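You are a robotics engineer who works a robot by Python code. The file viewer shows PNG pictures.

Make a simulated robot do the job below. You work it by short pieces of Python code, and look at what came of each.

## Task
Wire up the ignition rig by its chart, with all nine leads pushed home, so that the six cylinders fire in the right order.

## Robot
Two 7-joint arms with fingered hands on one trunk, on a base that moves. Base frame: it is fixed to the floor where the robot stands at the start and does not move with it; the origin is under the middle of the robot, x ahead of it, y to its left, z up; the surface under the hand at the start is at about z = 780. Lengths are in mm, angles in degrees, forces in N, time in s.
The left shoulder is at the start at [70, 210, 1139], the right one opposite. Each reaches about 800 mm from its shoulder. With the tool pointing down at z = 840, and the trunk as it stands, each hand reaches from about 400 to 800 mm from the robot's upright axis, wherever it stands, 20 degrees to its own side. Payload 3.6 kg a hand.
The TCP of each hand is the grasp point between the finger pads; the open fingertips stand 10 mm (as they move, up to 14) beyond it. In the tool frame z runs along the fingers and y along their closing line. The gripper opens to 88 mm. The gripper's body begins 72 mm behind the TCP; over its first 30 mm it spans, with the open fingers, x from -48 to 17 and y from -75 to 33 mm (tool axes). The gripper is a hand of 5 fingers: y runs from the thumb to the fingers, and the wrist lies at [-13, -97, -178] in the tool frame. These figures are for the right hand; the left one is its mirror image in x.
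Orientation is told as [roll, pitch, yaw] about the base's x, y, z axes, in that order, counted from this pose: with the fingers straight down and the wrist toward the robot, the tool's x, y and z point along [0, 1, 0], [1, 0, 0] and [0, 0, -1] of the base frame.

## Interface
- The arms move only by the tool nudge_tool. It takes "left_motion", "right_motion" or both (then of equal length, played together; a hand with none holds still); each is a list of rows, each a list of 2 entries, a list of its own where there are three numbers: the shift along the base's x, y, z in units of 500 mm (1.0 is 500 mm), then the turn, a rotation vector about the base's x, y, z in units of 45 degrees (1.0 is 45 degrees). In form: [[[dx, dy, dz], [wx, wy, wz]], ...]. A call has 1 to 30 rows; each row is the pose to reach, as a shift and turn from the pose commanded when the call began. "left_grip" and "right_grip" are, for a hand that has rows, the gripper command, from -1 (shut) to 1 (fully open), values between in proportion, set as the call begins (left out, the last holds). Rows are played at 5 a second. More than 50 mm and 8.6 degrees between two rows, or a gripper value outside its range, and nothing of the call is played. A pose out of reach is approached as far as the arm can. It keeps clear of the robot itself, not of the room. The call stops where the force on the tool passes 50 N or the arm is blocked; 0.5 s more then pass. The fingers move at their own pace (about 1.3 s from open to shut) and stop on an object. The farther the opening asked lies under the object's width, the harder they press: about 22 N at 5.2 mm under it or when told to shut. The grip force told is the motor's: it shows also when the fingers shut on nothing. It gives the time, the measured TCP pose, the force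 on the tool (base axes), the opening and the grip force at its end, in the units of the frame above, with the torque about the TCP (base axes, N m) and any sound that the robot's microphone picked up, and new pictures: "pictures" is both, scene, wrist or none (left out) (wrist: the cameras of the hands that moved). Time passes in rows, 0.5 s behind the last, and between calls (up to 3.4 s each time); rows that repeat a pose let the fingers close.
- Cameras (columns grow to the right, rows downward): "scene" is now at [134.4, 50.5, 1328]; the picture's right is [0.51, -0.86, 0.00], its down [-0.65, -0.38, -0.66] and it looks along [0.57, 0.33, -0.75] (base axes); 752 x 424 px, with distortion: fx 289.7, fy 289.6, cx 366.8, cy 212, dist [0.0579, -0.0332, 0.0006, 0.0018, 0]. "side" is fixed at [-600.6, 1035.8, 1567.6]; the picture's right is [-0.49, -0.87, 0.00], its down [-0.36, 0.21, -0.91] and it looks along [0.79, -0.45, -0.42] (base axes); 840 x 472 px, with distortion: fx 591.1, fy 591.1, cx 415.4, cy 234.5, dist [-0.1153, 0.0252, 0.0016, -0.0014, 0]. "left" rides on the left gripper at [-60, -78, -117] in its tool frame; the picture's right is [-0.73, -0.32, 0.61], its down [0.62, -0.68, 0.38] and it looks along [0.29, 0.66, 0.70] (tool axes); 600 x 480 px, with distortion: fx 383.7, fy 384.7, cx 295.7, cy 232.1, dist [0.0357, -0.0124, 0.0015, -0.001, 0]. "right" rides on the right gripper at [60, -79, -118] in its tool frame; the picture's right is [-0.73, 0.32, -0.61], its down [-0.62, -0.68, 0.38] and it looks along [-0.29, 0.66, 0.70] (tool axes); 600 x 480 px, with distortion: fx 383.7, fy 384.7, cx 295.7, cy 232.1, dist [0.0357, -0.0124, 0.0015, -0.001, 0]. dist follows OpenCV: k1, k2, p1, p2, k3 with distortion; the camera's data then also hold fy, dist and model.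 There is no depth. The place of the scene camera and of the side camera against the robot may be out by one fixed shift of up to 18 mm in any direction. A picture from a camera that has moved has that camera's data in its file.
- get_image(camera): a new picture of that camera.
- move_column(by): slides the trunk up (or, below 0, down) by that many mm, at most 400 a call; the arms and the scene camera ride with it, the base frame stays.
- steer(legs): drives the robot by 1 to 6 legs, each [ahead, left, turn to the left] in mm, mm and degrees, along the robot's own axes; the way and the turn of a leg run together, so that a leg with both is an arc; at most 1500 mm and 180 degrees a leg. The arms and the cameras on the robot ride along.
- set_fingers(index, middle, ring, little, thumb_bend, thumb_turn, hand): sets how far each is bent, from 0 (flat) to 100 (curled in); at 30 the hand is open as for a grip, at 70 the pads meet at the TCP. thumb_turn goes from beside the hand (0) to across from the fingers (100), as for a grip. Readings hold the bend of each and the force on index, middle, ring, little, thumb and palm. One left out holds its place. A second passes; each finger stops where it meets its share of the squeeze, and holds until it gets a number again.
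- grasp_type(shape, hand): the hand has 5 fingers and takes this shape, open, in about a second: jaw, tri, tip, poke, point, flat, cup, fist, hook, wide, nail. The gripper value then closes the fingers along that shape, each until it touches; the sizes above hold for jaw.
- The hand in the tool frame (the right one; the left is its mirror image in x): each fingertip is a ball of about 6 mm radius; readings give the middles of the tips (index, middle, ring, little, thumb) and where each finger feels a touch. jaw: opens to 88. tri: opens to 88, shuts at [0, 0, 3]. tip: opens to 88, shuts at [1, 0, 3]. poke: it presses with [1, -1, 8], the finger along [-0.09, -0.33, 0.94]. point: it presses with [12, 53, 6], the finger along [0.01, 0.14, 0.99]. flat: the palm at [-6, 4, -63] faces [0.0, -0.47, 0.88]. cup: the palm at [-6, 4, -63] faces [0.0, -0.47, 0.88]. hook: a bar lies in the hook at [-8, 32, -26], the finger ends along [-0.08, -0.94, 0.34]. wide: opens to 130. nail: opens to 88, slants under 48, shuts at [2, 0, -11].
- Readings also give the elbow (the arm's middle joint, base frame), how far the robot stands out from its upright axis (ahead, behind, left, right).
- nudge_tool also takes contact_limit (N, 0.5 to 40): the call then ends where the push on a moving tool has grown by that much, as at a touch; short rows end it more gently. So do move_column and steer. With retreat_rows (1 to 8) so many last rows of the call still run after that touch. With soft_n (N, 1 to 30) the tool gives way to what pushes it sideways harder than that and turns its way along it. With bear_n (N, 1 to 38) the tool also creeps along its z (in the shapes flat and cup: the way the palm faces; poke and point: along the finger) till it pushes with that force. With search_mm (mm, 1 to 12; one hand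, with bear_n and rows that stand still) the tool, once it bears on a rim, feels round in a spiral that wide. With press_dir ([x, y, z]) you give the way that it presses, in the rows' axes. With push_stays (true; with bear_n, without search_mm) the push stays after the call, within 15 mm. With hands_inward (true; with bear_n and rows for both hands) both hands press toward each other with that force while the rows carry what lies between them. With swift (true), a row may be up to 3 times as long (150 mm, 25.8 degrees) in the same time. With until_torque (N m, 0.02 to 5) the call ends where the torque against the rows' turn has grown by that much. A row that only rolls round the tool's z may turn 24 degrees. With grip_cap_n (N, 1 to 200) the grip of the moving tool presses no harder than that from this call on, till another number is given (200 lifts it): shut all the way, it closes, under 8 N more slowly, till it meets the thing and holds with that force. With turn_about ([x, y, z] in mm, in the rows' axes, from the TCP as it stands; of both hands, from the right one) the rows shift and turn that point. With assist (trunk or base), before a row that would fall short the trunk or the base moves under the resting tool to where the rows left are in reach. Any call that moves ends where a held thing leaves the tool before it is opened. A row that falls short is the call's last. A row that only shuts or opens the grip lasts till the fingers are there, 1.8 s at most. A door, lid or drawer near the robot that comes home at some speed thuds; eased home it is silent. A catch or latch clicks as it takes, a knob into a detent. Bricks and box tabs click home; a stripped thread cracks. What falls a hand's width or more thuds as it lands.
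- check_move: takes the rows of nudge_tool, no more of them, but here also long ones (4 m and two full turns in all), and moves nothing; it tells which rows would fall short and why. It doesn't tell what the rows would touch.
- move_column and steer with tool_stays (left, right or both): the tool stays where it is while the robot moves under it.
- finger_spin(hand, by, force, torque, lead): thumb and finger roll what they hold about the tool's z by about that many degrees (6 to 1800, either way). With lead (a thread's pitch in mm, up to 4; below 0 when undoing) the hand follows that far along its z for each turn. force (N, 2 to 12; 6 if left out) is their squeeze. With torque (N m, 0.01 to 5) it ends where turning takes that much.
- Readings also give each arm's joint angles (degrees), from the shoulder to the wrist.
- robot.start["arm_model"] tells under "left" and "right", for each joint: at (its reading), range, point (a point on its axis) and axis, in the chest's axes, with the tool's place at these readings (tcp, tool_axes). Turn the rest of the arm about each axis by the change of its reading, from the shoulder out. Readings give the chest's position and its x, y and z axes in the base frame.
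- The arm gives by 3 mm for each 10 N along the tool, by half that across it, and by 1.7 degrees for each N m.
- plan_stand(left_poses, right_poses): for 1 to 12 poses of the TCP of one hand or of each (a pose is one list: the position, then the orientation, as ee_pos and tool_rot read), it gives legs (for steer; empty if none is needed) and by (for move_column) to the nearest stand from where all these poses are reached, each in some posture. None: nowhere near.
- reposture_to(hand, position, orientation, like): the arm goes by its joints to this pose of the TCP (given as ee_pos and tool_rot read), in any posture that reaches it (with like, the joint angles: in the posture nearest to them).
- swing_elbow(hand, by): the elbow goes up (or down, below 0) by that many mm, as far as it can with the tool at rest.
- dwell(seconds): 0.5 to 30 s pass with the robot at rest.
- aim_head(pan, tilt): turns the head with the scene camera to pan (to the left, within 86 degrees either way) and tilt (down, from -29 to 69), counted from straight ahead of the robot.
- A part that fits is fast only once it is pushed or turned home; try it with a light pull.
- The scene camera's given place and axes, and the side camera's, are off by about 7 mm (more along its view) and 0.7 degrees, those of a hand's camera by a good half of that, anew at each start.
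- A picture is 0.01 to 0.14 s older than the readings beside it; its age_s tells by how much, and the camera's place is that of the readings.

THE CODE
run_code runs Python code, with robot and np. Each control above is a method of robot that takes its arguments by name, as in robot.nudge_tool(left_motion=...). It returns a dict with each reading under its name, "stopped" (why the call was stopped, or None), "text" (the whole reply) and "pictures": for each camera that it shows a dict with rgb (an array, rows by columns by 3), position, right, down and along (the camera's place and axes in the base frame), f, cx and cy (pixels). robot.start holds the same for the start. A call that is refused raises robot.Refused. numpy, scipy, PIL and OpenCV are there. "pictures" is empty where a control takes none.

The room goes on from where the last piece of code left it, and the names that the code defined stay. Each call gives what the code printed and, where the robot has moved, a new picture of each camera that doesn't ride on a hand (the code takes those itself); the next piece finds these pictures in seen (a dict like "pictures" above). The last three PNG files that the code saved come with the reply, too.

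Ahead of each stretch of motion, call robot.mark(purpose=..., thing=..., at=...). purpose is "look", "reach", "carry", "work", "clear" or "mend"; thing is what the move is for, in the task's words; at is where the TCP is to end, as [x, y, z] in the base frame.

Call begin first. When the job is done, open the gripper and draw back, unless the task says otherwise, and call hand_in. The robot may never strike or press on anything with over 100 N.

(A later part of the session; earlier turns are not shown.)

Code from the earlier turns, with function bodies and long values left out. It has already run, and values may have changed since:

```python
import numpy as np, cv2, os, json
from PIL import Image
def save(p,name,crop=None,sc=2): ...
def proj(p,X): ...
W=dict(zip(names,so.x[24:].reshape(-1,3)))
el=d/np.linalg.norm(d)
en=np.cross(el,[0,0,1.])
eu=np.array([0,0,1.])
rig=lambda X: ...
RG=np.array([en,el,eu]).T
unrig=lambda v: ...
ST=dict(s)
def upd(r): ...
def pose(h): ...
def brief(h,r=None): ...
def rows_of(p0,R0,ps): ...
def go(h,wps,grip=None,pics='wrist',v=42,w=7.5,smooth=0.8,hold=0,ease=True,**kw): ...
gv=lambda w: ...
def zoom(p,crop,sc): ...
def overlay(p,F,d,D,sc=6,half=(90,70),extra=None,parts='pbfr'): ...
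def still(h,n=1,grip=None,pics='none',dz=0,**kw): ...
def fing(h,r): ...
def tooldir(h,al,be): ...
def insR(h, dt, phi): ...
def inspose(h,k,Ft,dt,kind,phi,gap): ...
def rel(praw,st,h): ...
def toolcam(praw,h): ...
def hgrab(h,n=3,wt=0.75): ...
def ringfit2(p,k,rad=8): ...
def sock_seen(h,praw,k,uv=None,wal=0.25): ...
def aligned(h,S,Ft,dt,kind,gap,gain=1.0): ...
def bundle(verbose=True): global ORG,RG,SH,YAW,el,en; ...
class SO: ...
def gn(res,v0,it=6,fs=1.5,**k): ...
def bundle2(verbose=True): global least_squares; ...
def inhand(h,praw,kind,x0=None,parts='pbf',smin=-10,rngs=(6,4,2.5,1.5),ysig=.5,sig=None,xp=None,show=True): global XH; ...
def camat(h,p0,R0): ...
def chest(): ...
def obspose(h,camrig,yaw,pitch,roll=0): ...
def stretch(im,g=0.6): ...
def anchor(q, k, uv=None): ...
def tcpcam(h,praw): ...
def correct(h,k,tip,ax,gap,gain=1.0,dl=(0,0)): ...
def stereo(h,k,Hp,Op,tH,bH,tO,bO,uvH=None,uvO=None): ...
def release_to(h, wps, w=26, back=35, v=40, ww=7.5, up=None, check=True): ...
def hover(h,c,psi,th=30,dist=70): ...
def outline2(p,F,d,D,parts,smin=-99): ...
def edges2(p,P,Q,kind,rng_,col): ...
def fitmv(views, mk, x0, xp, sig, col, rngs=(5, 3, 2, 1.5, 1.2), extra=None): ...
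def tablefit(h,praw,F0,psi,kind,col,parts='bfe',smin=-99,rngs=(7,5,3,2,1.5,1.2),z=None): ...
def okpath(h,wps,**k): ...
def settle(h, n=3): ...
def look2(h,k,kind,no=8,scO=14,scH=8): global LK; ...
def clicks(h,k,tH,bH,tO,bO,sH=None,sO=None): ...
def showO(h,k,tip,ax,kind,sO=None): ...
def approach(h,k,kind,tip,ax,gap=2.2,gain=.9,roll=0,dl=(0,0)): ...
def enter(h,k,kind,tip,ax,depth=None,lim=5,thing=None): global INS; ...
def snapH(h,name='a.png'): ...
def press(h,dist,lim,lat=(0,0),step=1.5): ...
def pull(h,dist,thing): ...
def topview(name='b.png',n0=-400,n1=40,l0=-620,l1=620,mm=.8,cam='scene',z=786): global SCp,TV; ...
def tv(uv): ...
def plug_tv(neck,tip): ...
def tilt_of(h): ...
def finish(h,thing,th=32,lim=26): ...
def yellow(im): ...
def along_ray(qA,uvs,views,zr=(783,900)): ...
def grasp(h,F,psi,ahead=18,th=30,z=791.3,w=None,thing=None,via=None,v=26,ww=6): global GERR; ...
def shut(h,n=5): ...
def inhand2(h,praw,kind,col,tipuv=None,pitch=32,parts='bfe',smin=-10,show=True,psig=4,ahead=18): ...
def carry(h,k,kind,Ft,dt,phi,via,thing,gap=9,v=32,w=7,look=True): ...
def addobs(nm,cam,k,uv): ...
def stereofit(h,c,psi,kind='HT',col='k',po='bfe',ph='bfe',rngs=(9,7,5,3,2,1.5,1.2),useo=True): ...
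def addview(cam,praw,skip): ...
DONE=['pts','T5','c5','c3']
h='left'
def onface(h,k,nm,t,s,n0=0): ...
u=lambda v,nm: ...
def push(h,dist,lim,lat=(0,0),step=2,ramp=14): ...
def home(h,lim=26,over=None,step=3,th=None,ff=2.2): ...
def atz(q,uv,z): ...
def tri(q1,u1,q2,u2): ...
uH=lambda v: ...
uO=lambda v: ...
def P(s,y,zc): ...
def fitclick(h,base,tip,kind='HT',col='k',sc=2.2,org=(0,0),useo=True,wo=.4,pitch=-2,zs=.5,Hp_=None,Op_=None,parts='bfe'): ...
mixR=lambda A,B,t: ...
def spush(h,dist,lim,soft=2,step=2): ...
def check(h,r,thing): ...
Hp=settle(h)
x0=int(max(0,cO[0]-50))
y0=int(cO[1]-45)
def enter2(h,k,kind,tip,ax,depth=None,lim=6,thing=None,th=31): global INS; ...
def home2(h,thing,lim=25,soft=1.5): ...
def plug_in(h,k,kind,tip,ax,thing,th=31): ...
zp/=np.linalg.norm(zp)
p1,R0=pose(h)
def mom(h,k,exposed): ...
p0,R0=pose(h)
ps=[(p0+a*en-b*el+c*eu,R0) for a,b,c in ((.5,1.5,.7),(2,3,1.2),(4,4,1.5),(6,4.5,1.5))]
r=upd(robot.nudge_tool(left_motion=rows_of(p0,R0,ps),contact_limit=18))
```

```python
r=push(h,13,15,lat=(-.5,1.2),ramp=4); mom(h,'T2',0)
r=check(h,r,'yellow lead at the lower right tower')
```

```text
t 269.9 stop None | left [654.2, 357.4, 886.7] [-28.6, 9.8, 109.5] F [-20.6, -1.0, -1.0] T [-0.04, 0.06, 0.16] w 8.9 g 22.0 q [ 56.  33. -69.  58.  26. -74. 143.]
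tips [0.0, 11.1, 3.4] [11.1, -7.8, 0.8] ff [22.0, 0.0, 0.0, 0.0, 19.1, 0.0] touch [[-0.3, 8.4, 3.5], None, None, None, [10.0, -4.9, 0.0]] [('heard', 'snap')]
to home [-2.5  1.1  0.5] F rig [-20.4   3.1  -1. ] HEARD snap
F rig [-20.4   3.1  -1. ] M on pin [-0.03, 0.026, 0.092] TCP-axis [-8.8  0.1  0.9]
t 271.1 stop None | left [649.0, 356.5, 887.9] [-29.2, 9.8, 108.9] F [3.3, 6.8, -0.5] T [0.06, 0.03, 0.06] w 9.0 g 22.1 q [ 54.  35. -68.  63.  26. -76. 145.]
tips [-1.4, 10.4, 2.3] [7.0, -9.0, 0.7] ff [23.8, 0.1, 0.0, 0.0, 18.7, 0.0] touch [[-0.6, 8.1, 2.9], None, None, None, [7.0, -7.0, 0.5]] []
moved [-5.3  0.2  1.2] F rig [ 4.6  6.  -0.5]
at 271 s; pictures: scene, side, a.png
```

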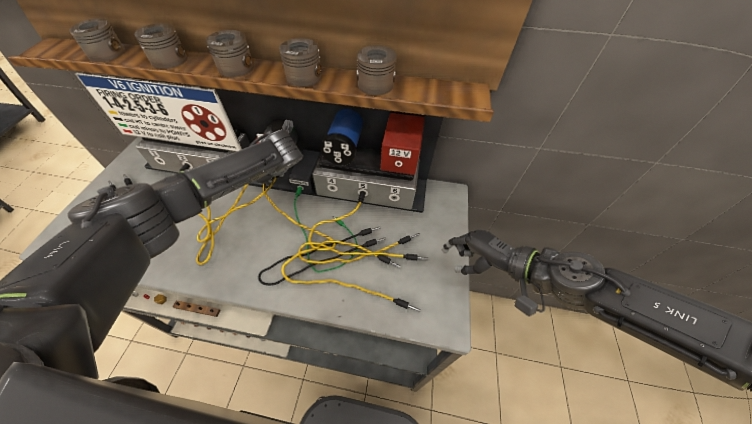

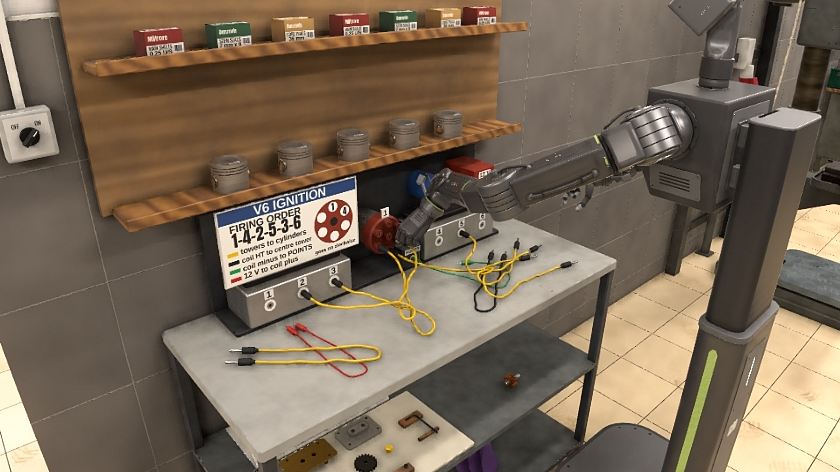

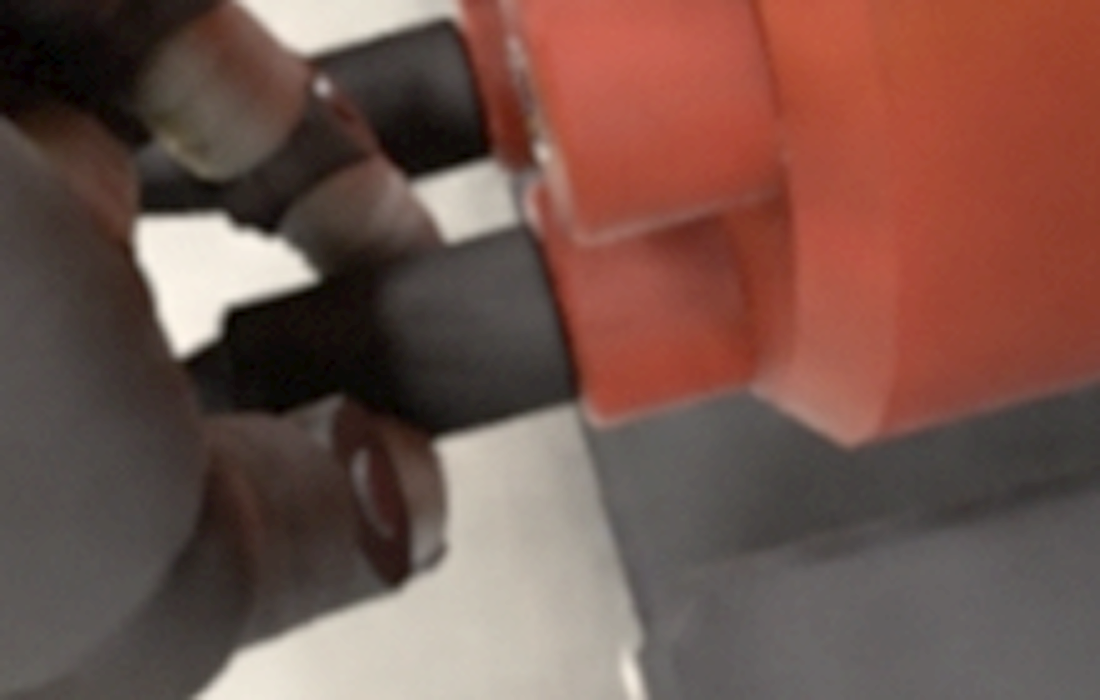

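```python
DONE.append('T2')
topview('b.png',-360,40,-500,20,.4)
Op=hgrab('right',8); Image.fromarray(stretch(zoom(Op,(0,110,290,440),4.2),.8)).save('c.png')
```

```text
at 271 s; pictures: b.png, c.png
```

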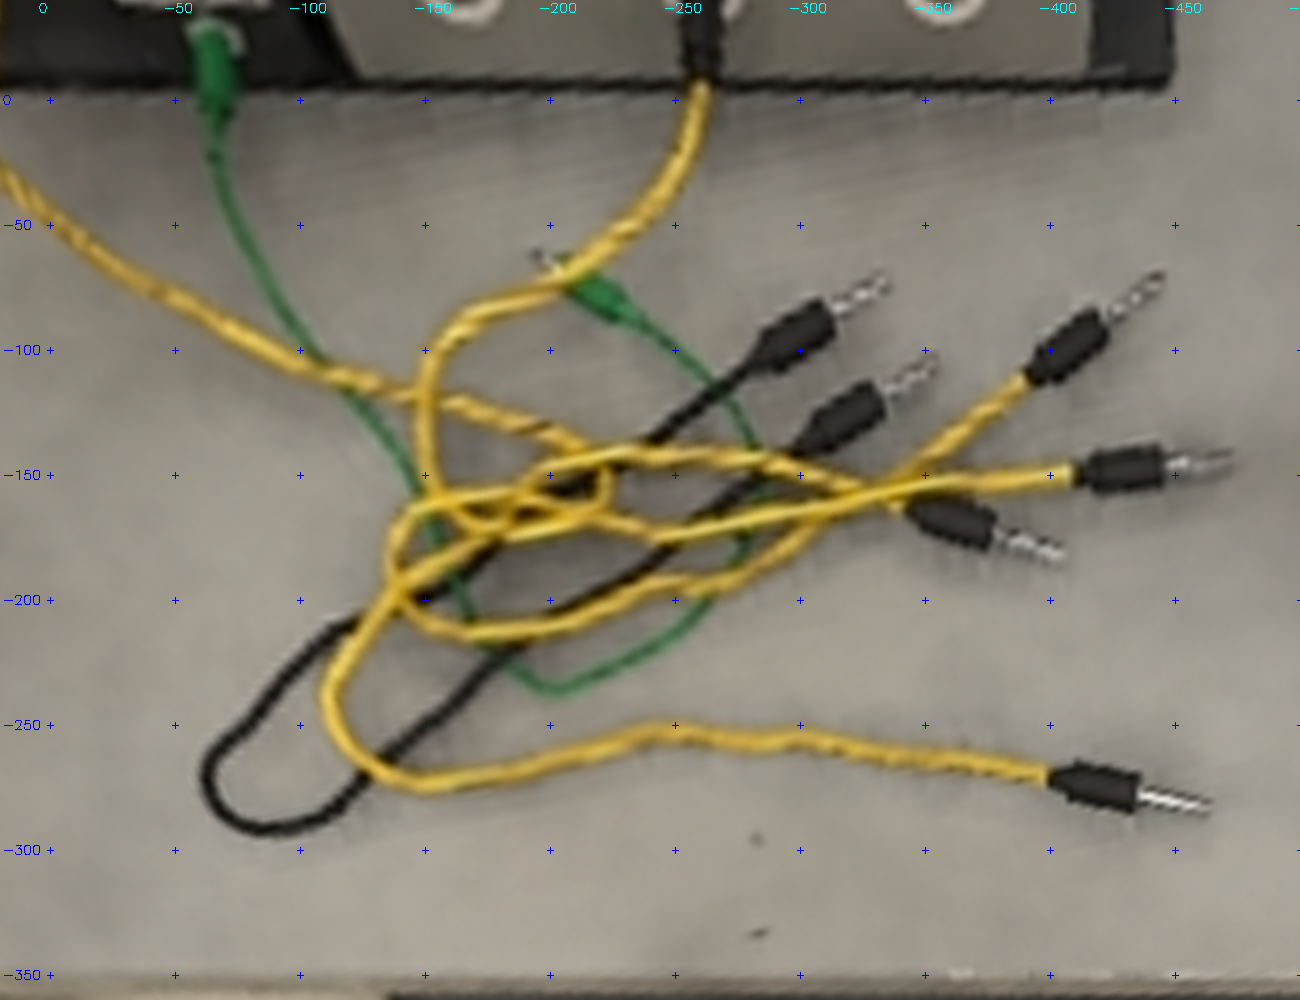

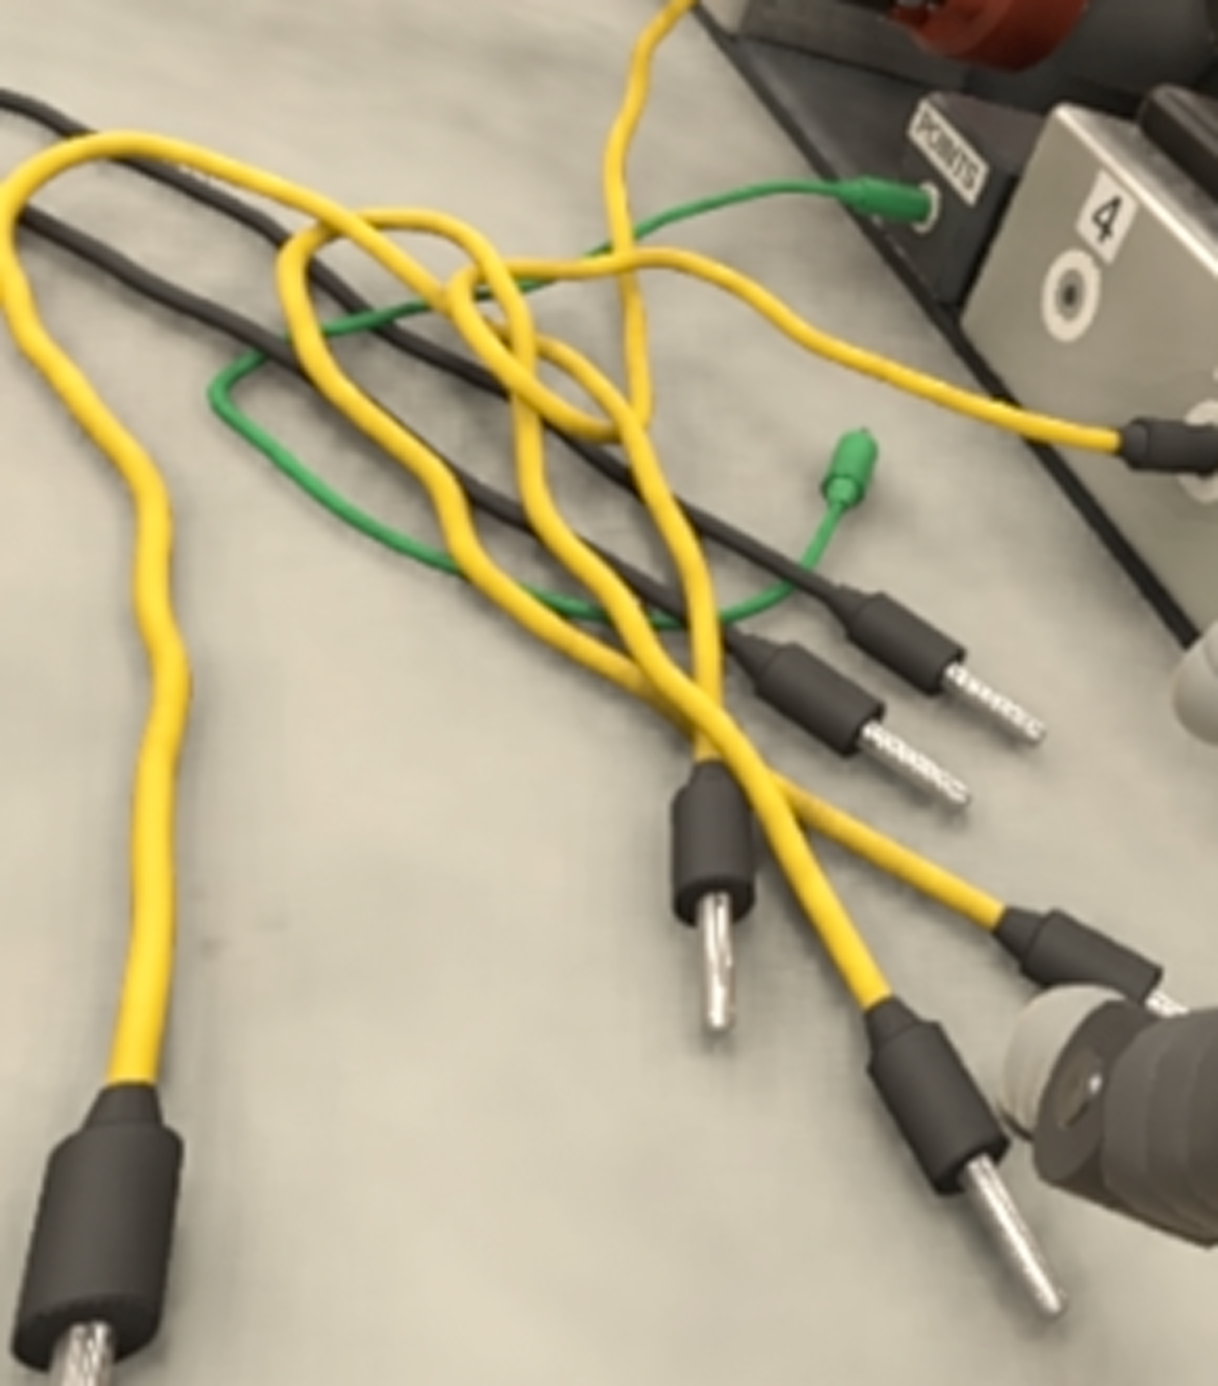

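```python
c,psi=plug_tv((752,365),(888,280))
ph,Rh=hover(h,c,psi,th=22,dist=72); ph=ph-12*Rh[:,1]
p0,R0=pose(h); print(rig(p0),rig(ph))
wps=[(p0-R0[:,2]*35-55*en-25*el+5*eu,mixR(R0,Rh,.2)),(ph+[0,0,35]+25*el-12*en,mixR(R0,Rh,.85)),(ph,Rh)]
robot.mark(purpose='reach',thing='plug of the black lead',at=ph.tolist())
r=release_to(h,wps,w=24)
def views(h,c,wd=160,ht=100,sc=8):
    global Hp,Op,x0,y0
    o='left' if h=='right' else 'right'; Hp=settle(h); Op=hgrab(o,6); save(Hp['rgb'],'a.png',sc=2.2)
    cO=proj(tcpcam(o,Op),c)[0]; x0=int(np.clip(cO[0]-wd/2,0,600-wd)); y0=int(np.clip(cO[1]-ht*.6,0,480-ht))
    Image.fromarray(stretch(zoom(Op,(x0,y0,x0+wd,y0+ht),sc),.7)).save('b.png')
views(h,c,220,160,5)
```

```text
plug rig [ -94.3 -299.5  788. ] psi rig -58 len 64
[-14.1 -32.6 887.9] [-118.8 -282.9  854.8]
t 275.7 stop None | left [593.8, 86.2, 855.9] [-21.9, 0.1, 43.4] F [0.5, 0.9, -0.3] T [-0.05, 0.03, -0.01] w 25.0 g 0.0 q [ 56.  34. -95.  96.  13. -66. 126.]
at 276 s; pictures: scene, side, a.png, b.png
```

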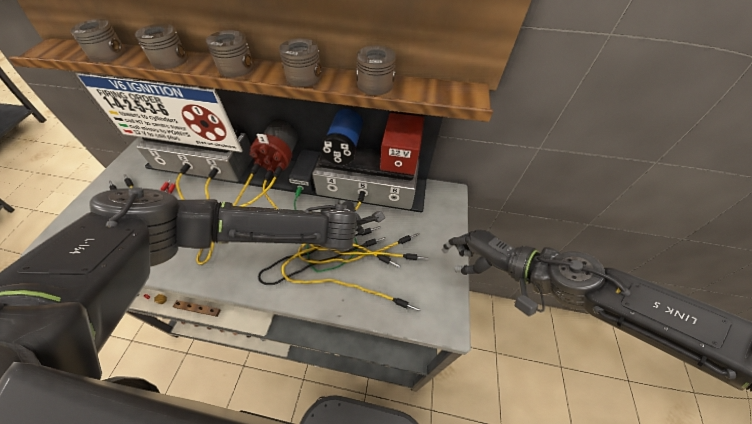

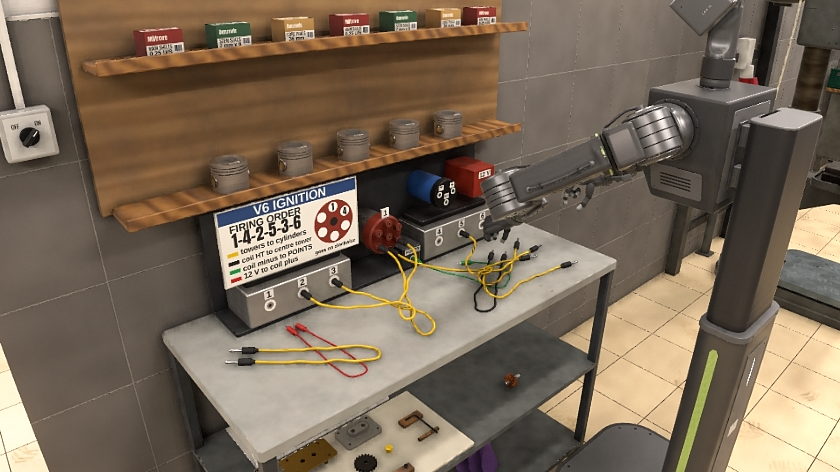

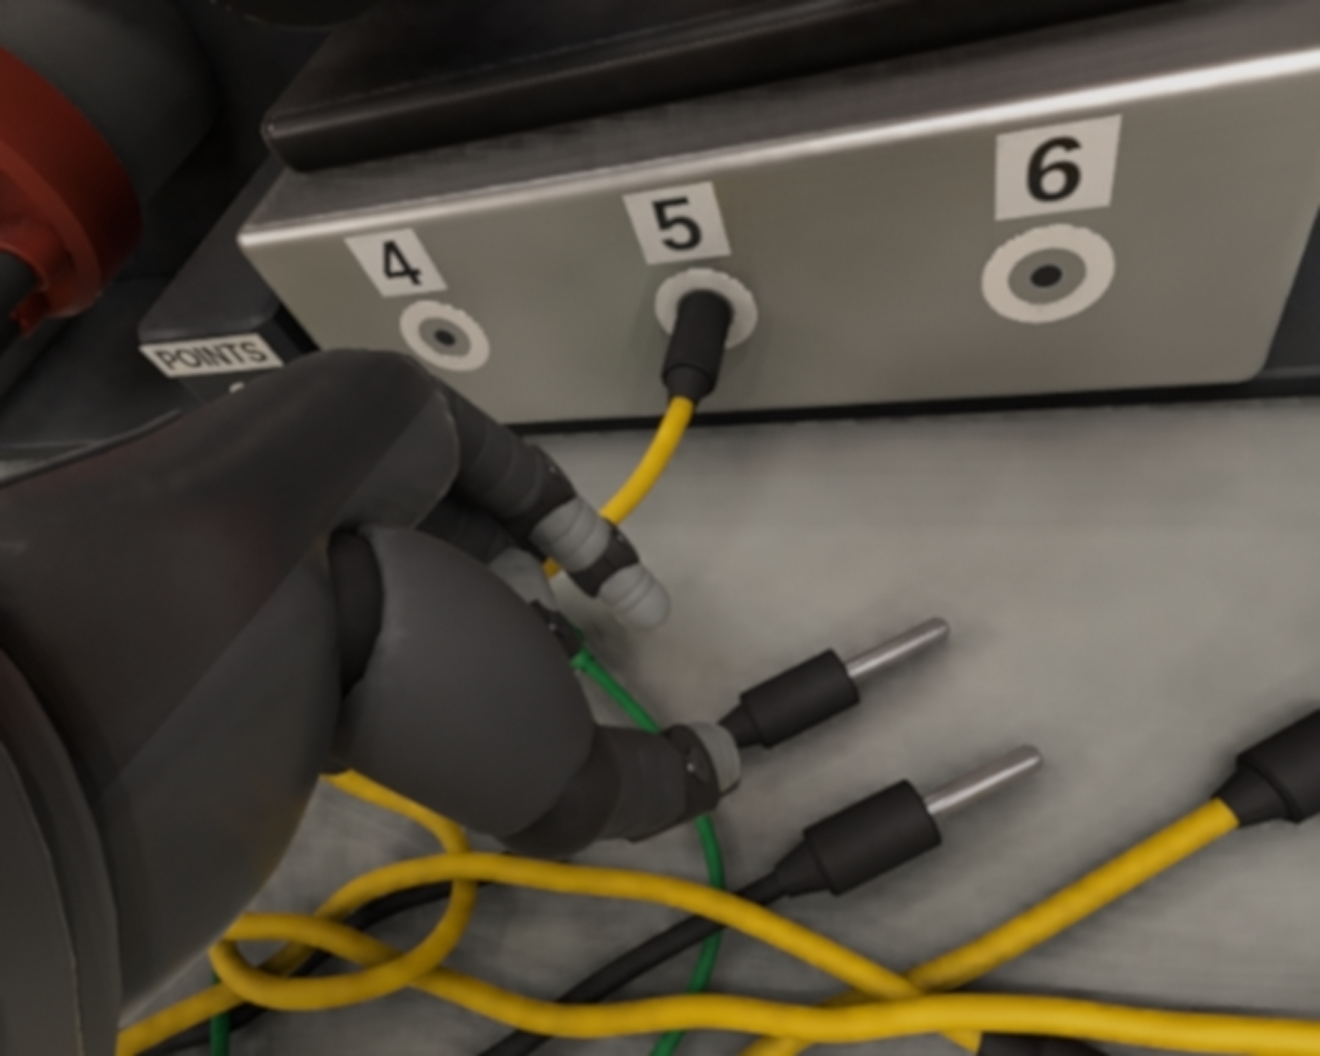

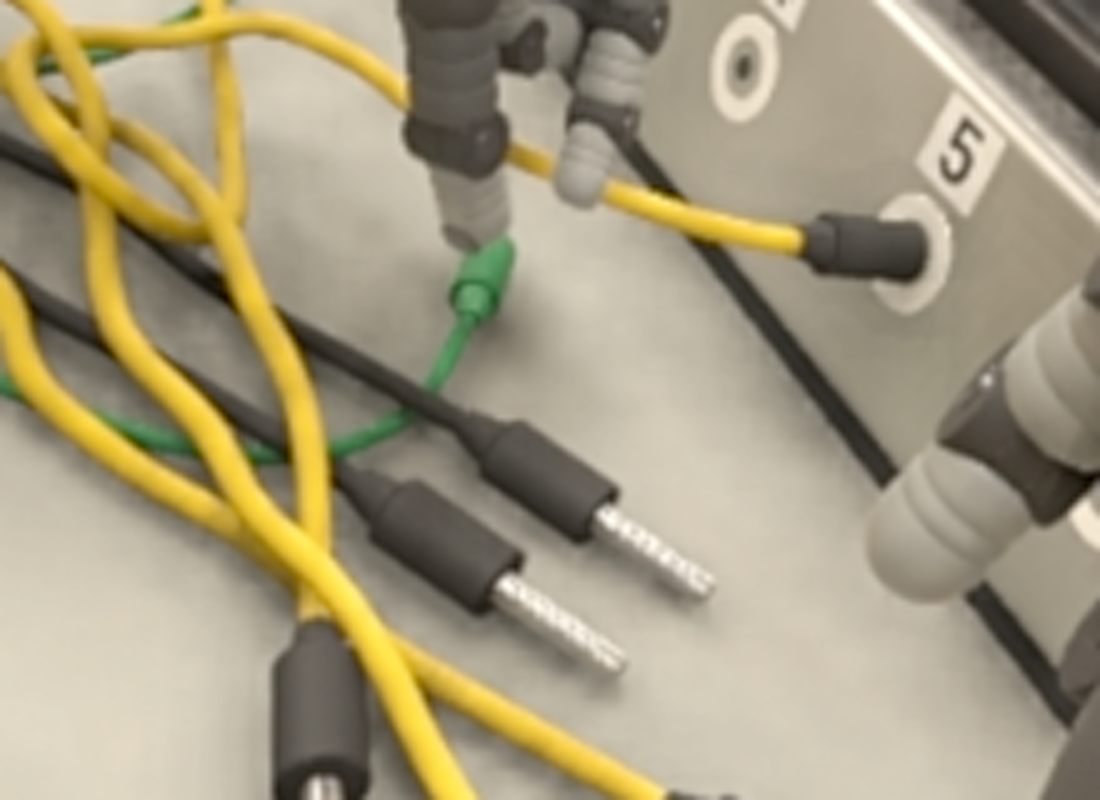

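```python
x=fitclick(h,(848,670),(948,624),pitch=-2,useo=True,zs=.25,wo=.3)
F,psi=x[:3],x[3]
tg=grasp(h,F,psi,ahead=20,th=22,z=791.3,thing='plug of the black lead',via=[(-10,-6,34),(-3,-1,16)],v=18)
```

```text
plug front [ -89.  -309.9  787.5] psi rig -57.1 pitch -0.2 rms 0.16
t 277.5 stop None | left [617.1, 85.5, 790.5] [-21.9, 0.2, 44.6] F [-0.5, 0.6, -0.1] T [0.06, -0.02, 0.0] w 25.0 g 0.1 q [ 52.  26. -95.  78.  10. -56. 128.]
tips [0.0, 18.5, 3.7] [1.2, -17.4, 2.0] ff [0.0, 0.0, 0.1, 0.0, 0.2, 0.0] touch None []
err [-1.2 -0.5  0.8]
at 278 s; pictures: scene, side, a.png
```

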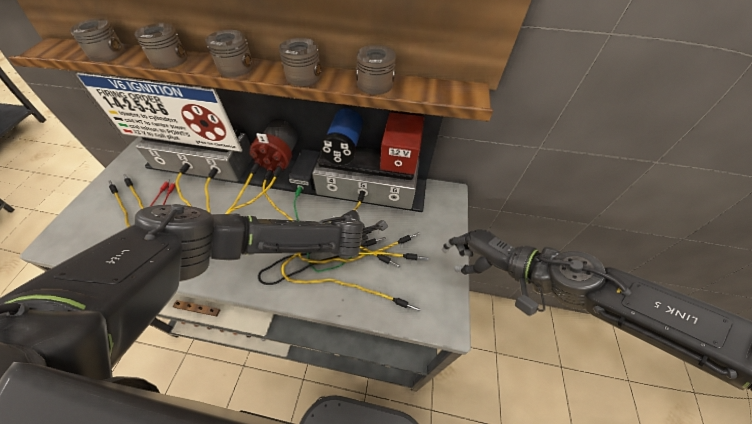

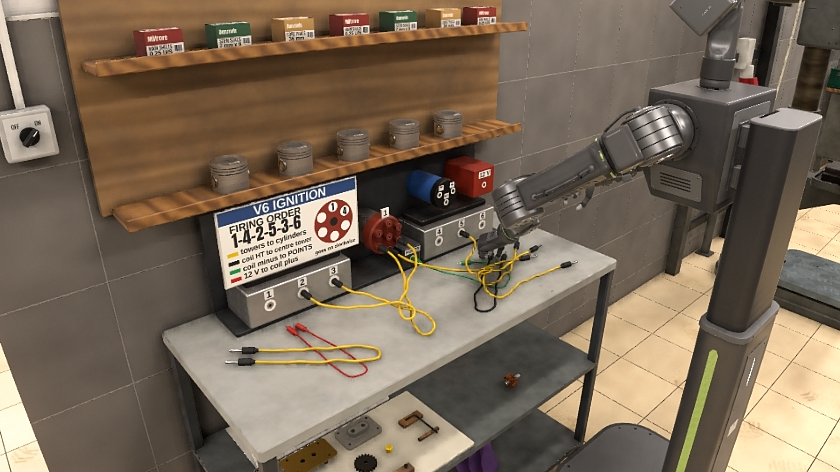

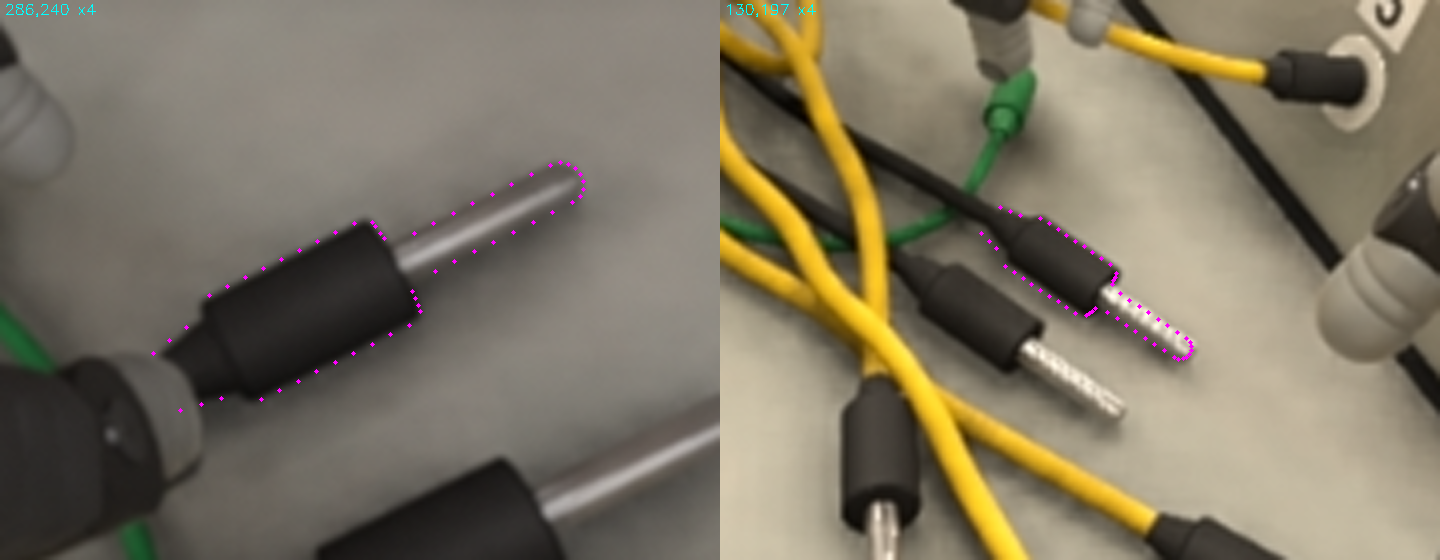

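```python
GERR=np.zeros(3); shut(h,4)
Hp=settle(h); Ft,dt,im=inhand2(h,Hp,'HT','k',psig=2,ahead=20,pitch=22); Image.fromarray(im).save('c.png')
views(h,pose(h)[0],220,160,5)
```

```text
t 279.4 stop None | left [616.7, 85.7, 790.5] [-21.9, 0.1, 44.6] F [-0.6, 0.6, 0.0] T [-0.01, -0.03, -0.01] w 8.7 g 22.2 q [ 52.  26. -95.  78.  10. -56. 128.]
tips [-1.1, 10.4, 2.9] [-0.3, -11.4, 2.1] ff [20.6, 0.1, 0.1, 0.0, 20.7, 0.0] touch [[-0.8, 6.4, 3.1], None, None, None, [0.4, -7.2, 2.2]] []
in hand: ahead,y,up,pitch,yaw [20.6  1.  -2.5 23.6  0.7] score 26.1 rms 0.16 sd [0.1 0.4 0.6 1.6 1.2] tip [-45.9   1.6  25.2]
at 279 s; pictures: scene, side, c.png, a.png, b.png
```

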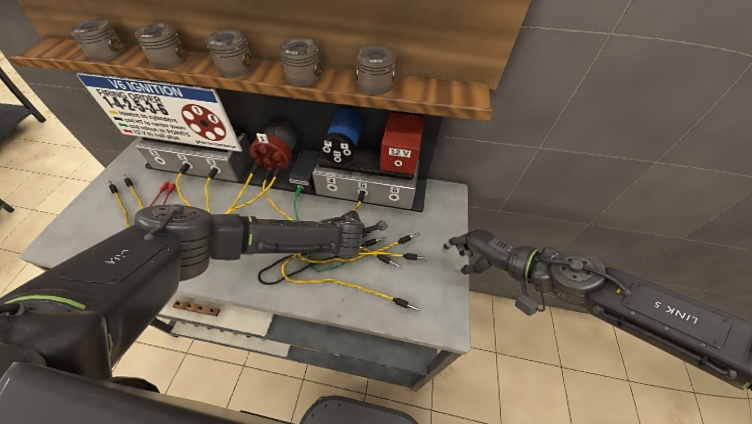

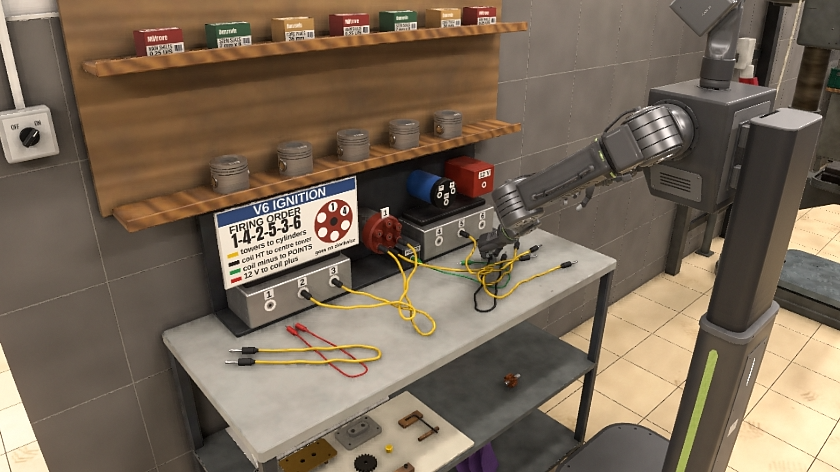

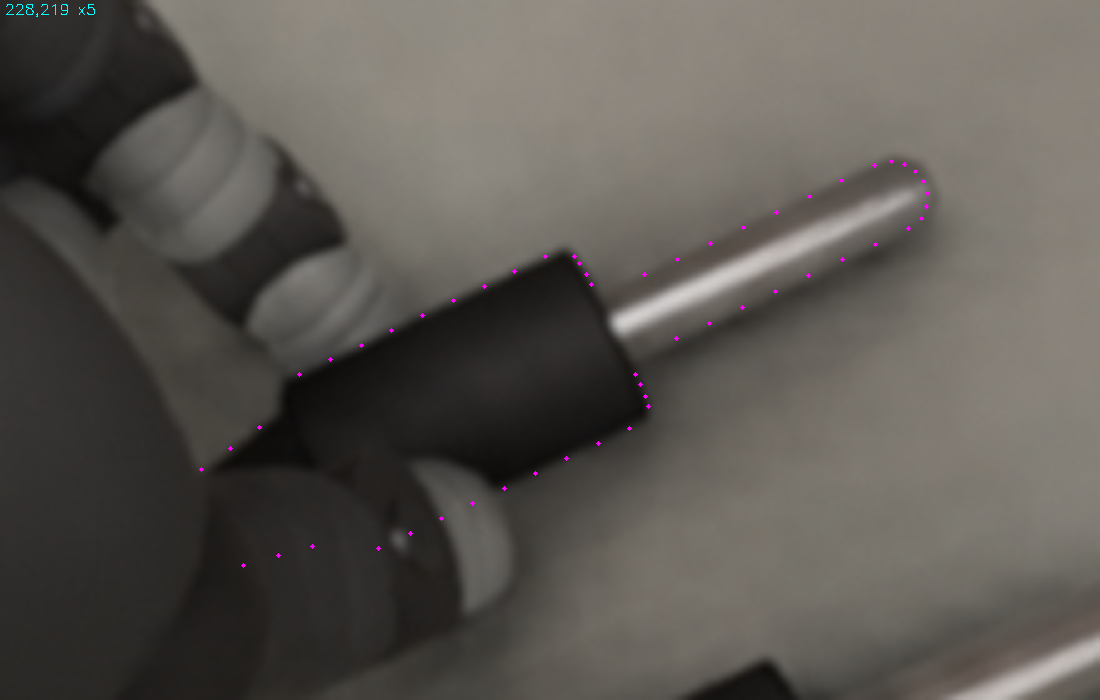

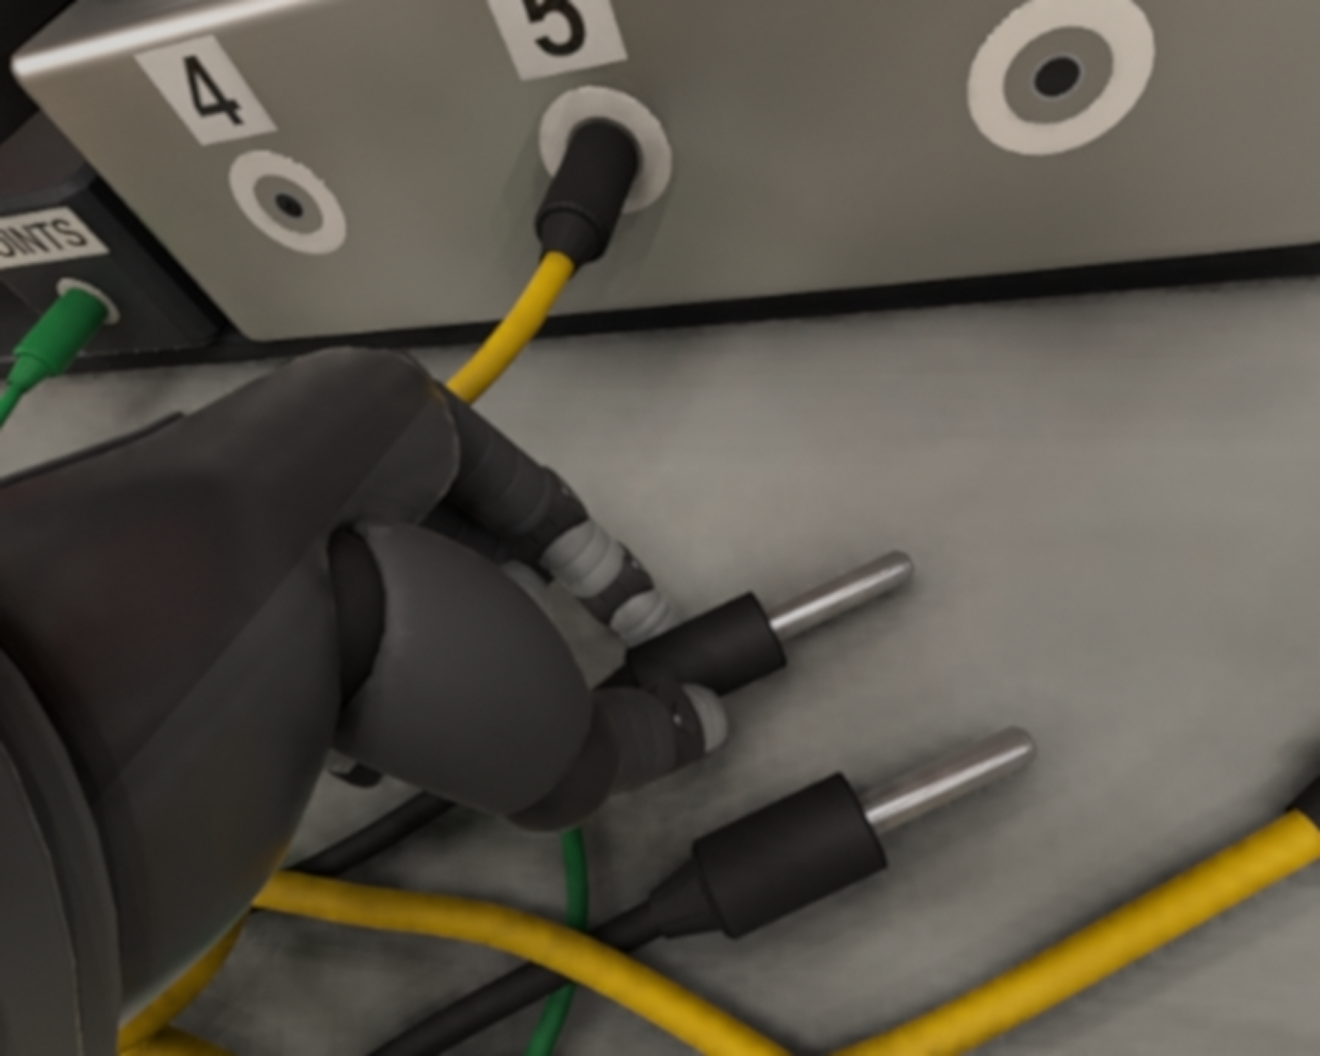

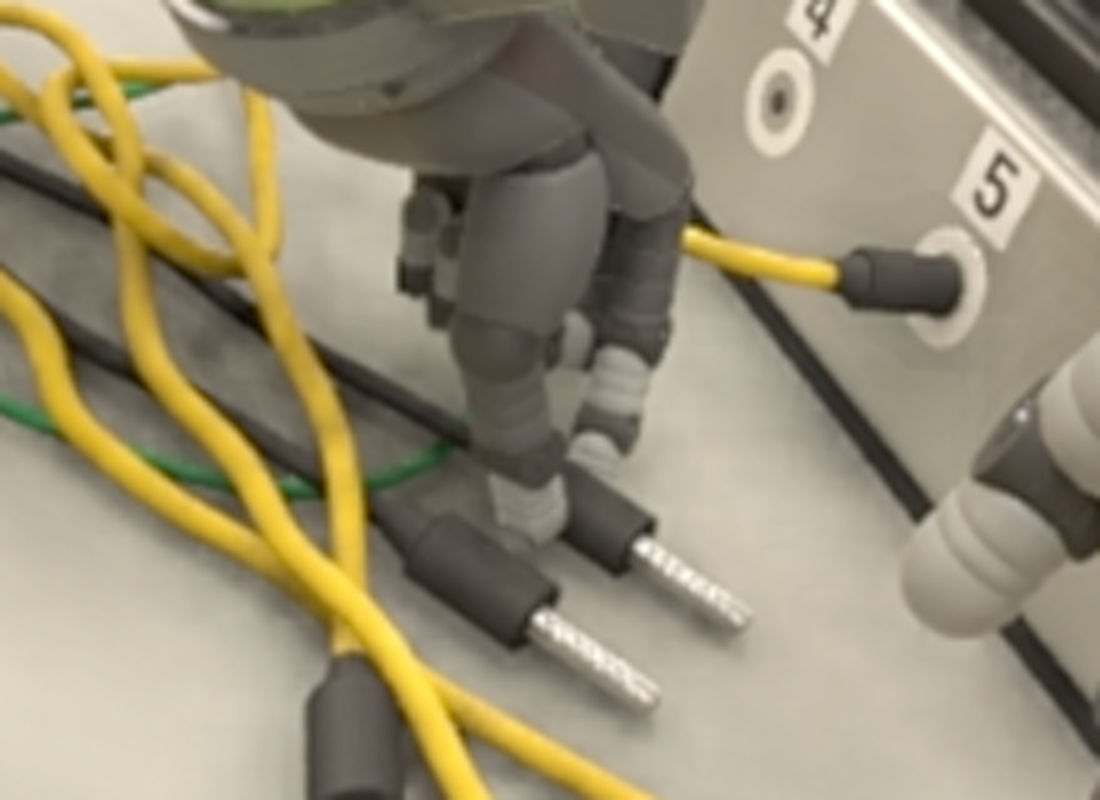

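```python
p0,R0=pose(h); dt=tooldir(h,22,0)
Ri=insR(h,tooldir(h,25,0),12); pp=W['TC']-13*en-Ri@(Ft+30*dt)-4*eu
wps=[(p0+[0,0,30]-4*en,R0),(unrig([-112,-280,880]),mixR(R0,Ri,.3)),(unrig([-118,-190,912]),mixR(R0,Ri,.8)),(unrig([-112,-60,915]),Ri)]
print(okpath(h,wps+[(pp-20*en,Ri),(pp,Ri)],v=30,w=7))
robot.mark(purpose='carry',thing='black lead to the centre tower',at=pp.tolist())
r=go(h,wps,v=26,w=7,hold=0,pics='none'); fing(h,r)
Hp=settle(h); Op=hgrab('right',6); save(Hp['rgb'],'a.png',sc=2); Image.fromarray(stretch(zoom(Op,(0,10,330,340),3.6),.8)).save('b.png')
```

```text
(17, 'every row is in reach')
t 282.9 stop None | left [559.6, 308.1, 915.2] [-25.1, 11.7, 101.3] F [0.5, -1.2, -0.6] T [-0.03, -0.04, 0.0] w 8.7 g 21.7 q [  79.   52. -110.   98.   44.  -74.  164.]
tips [-1.1, 10.4, 2.9] [-2.5, -11.0, 1.9] ff [20.0, 0.1, 0.0, 0.0, 20.7, 0.1] touch [[-1.2, 6.7, 3.4], None, None, None, [-3.4, -7.7, 2.4]] []
at 283 s; pictures: scene, side, a.png, b.png
```

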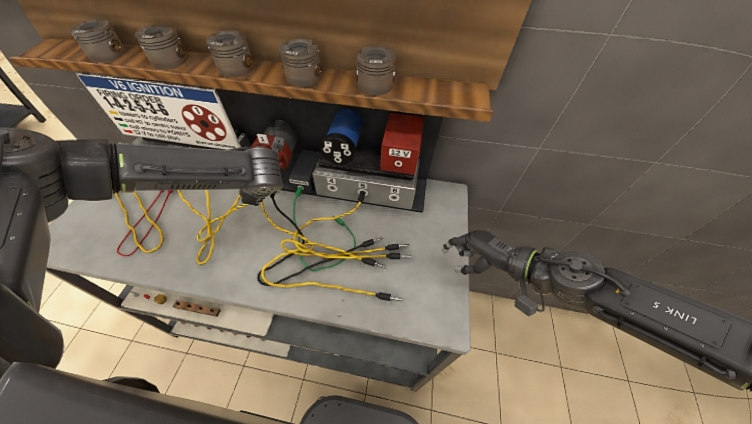

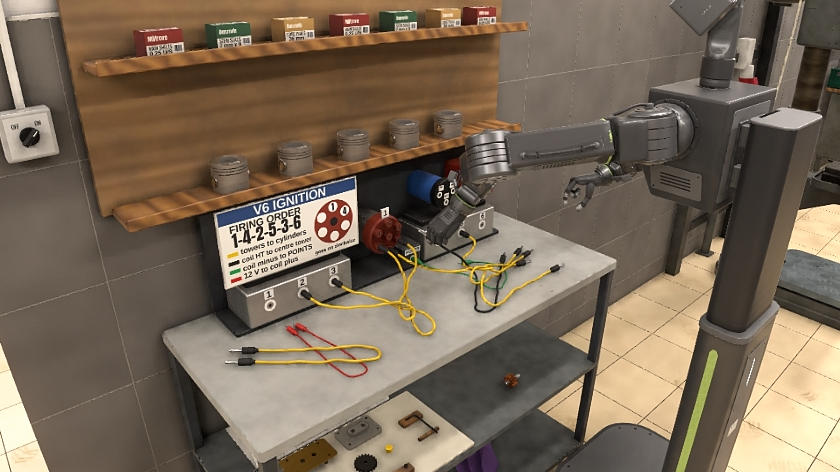

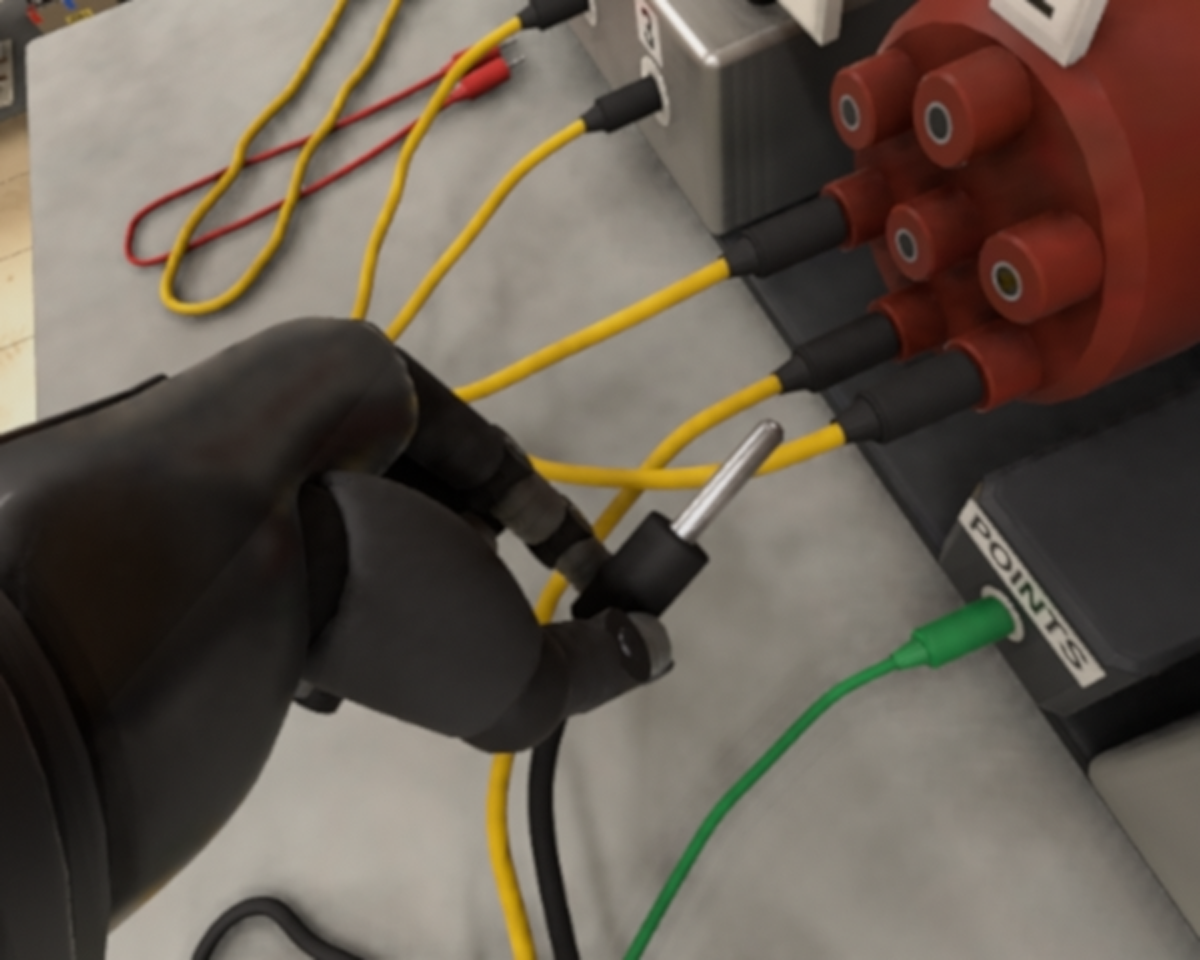

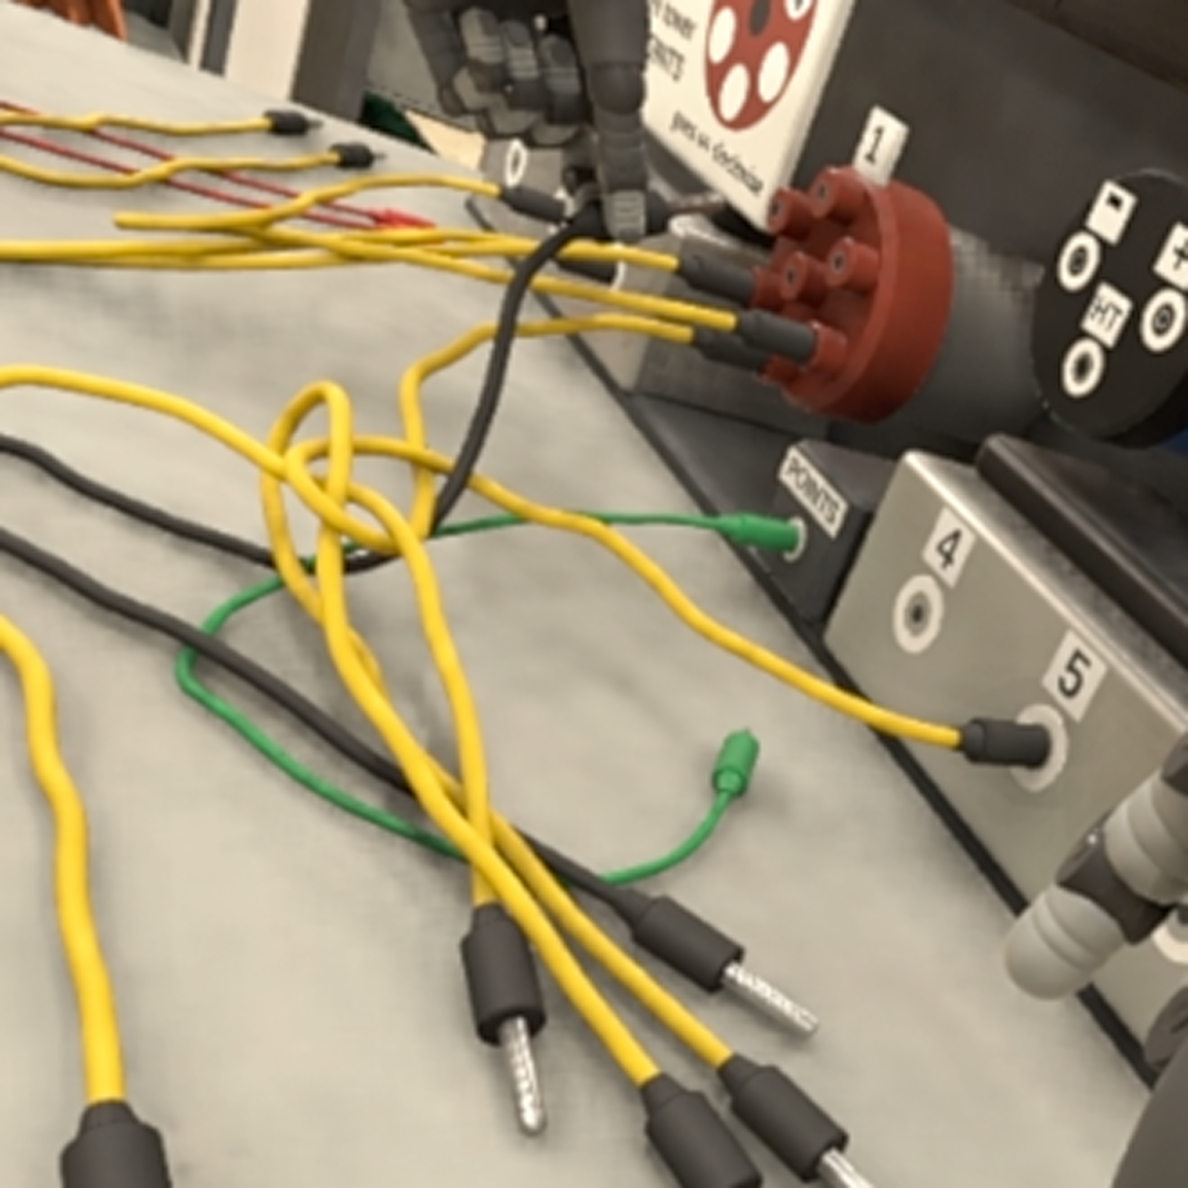

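```python
Image.fromarray(stretch(zoom(Op,(140,40,260,120),10),.55)).save('b.png')
print([ (j['range']) for j in robot.start['arm_model']['left']['joints']] if 'joints' in robot.start['arm_model']['left'] else robot.start['arm_model']['left'].keys())
```

```text
dict_keys(['at', 'range', 'point', 'axis', 'slides', 'tcp', 'tool_axes'])
at 283 s; pictures: b.png
```

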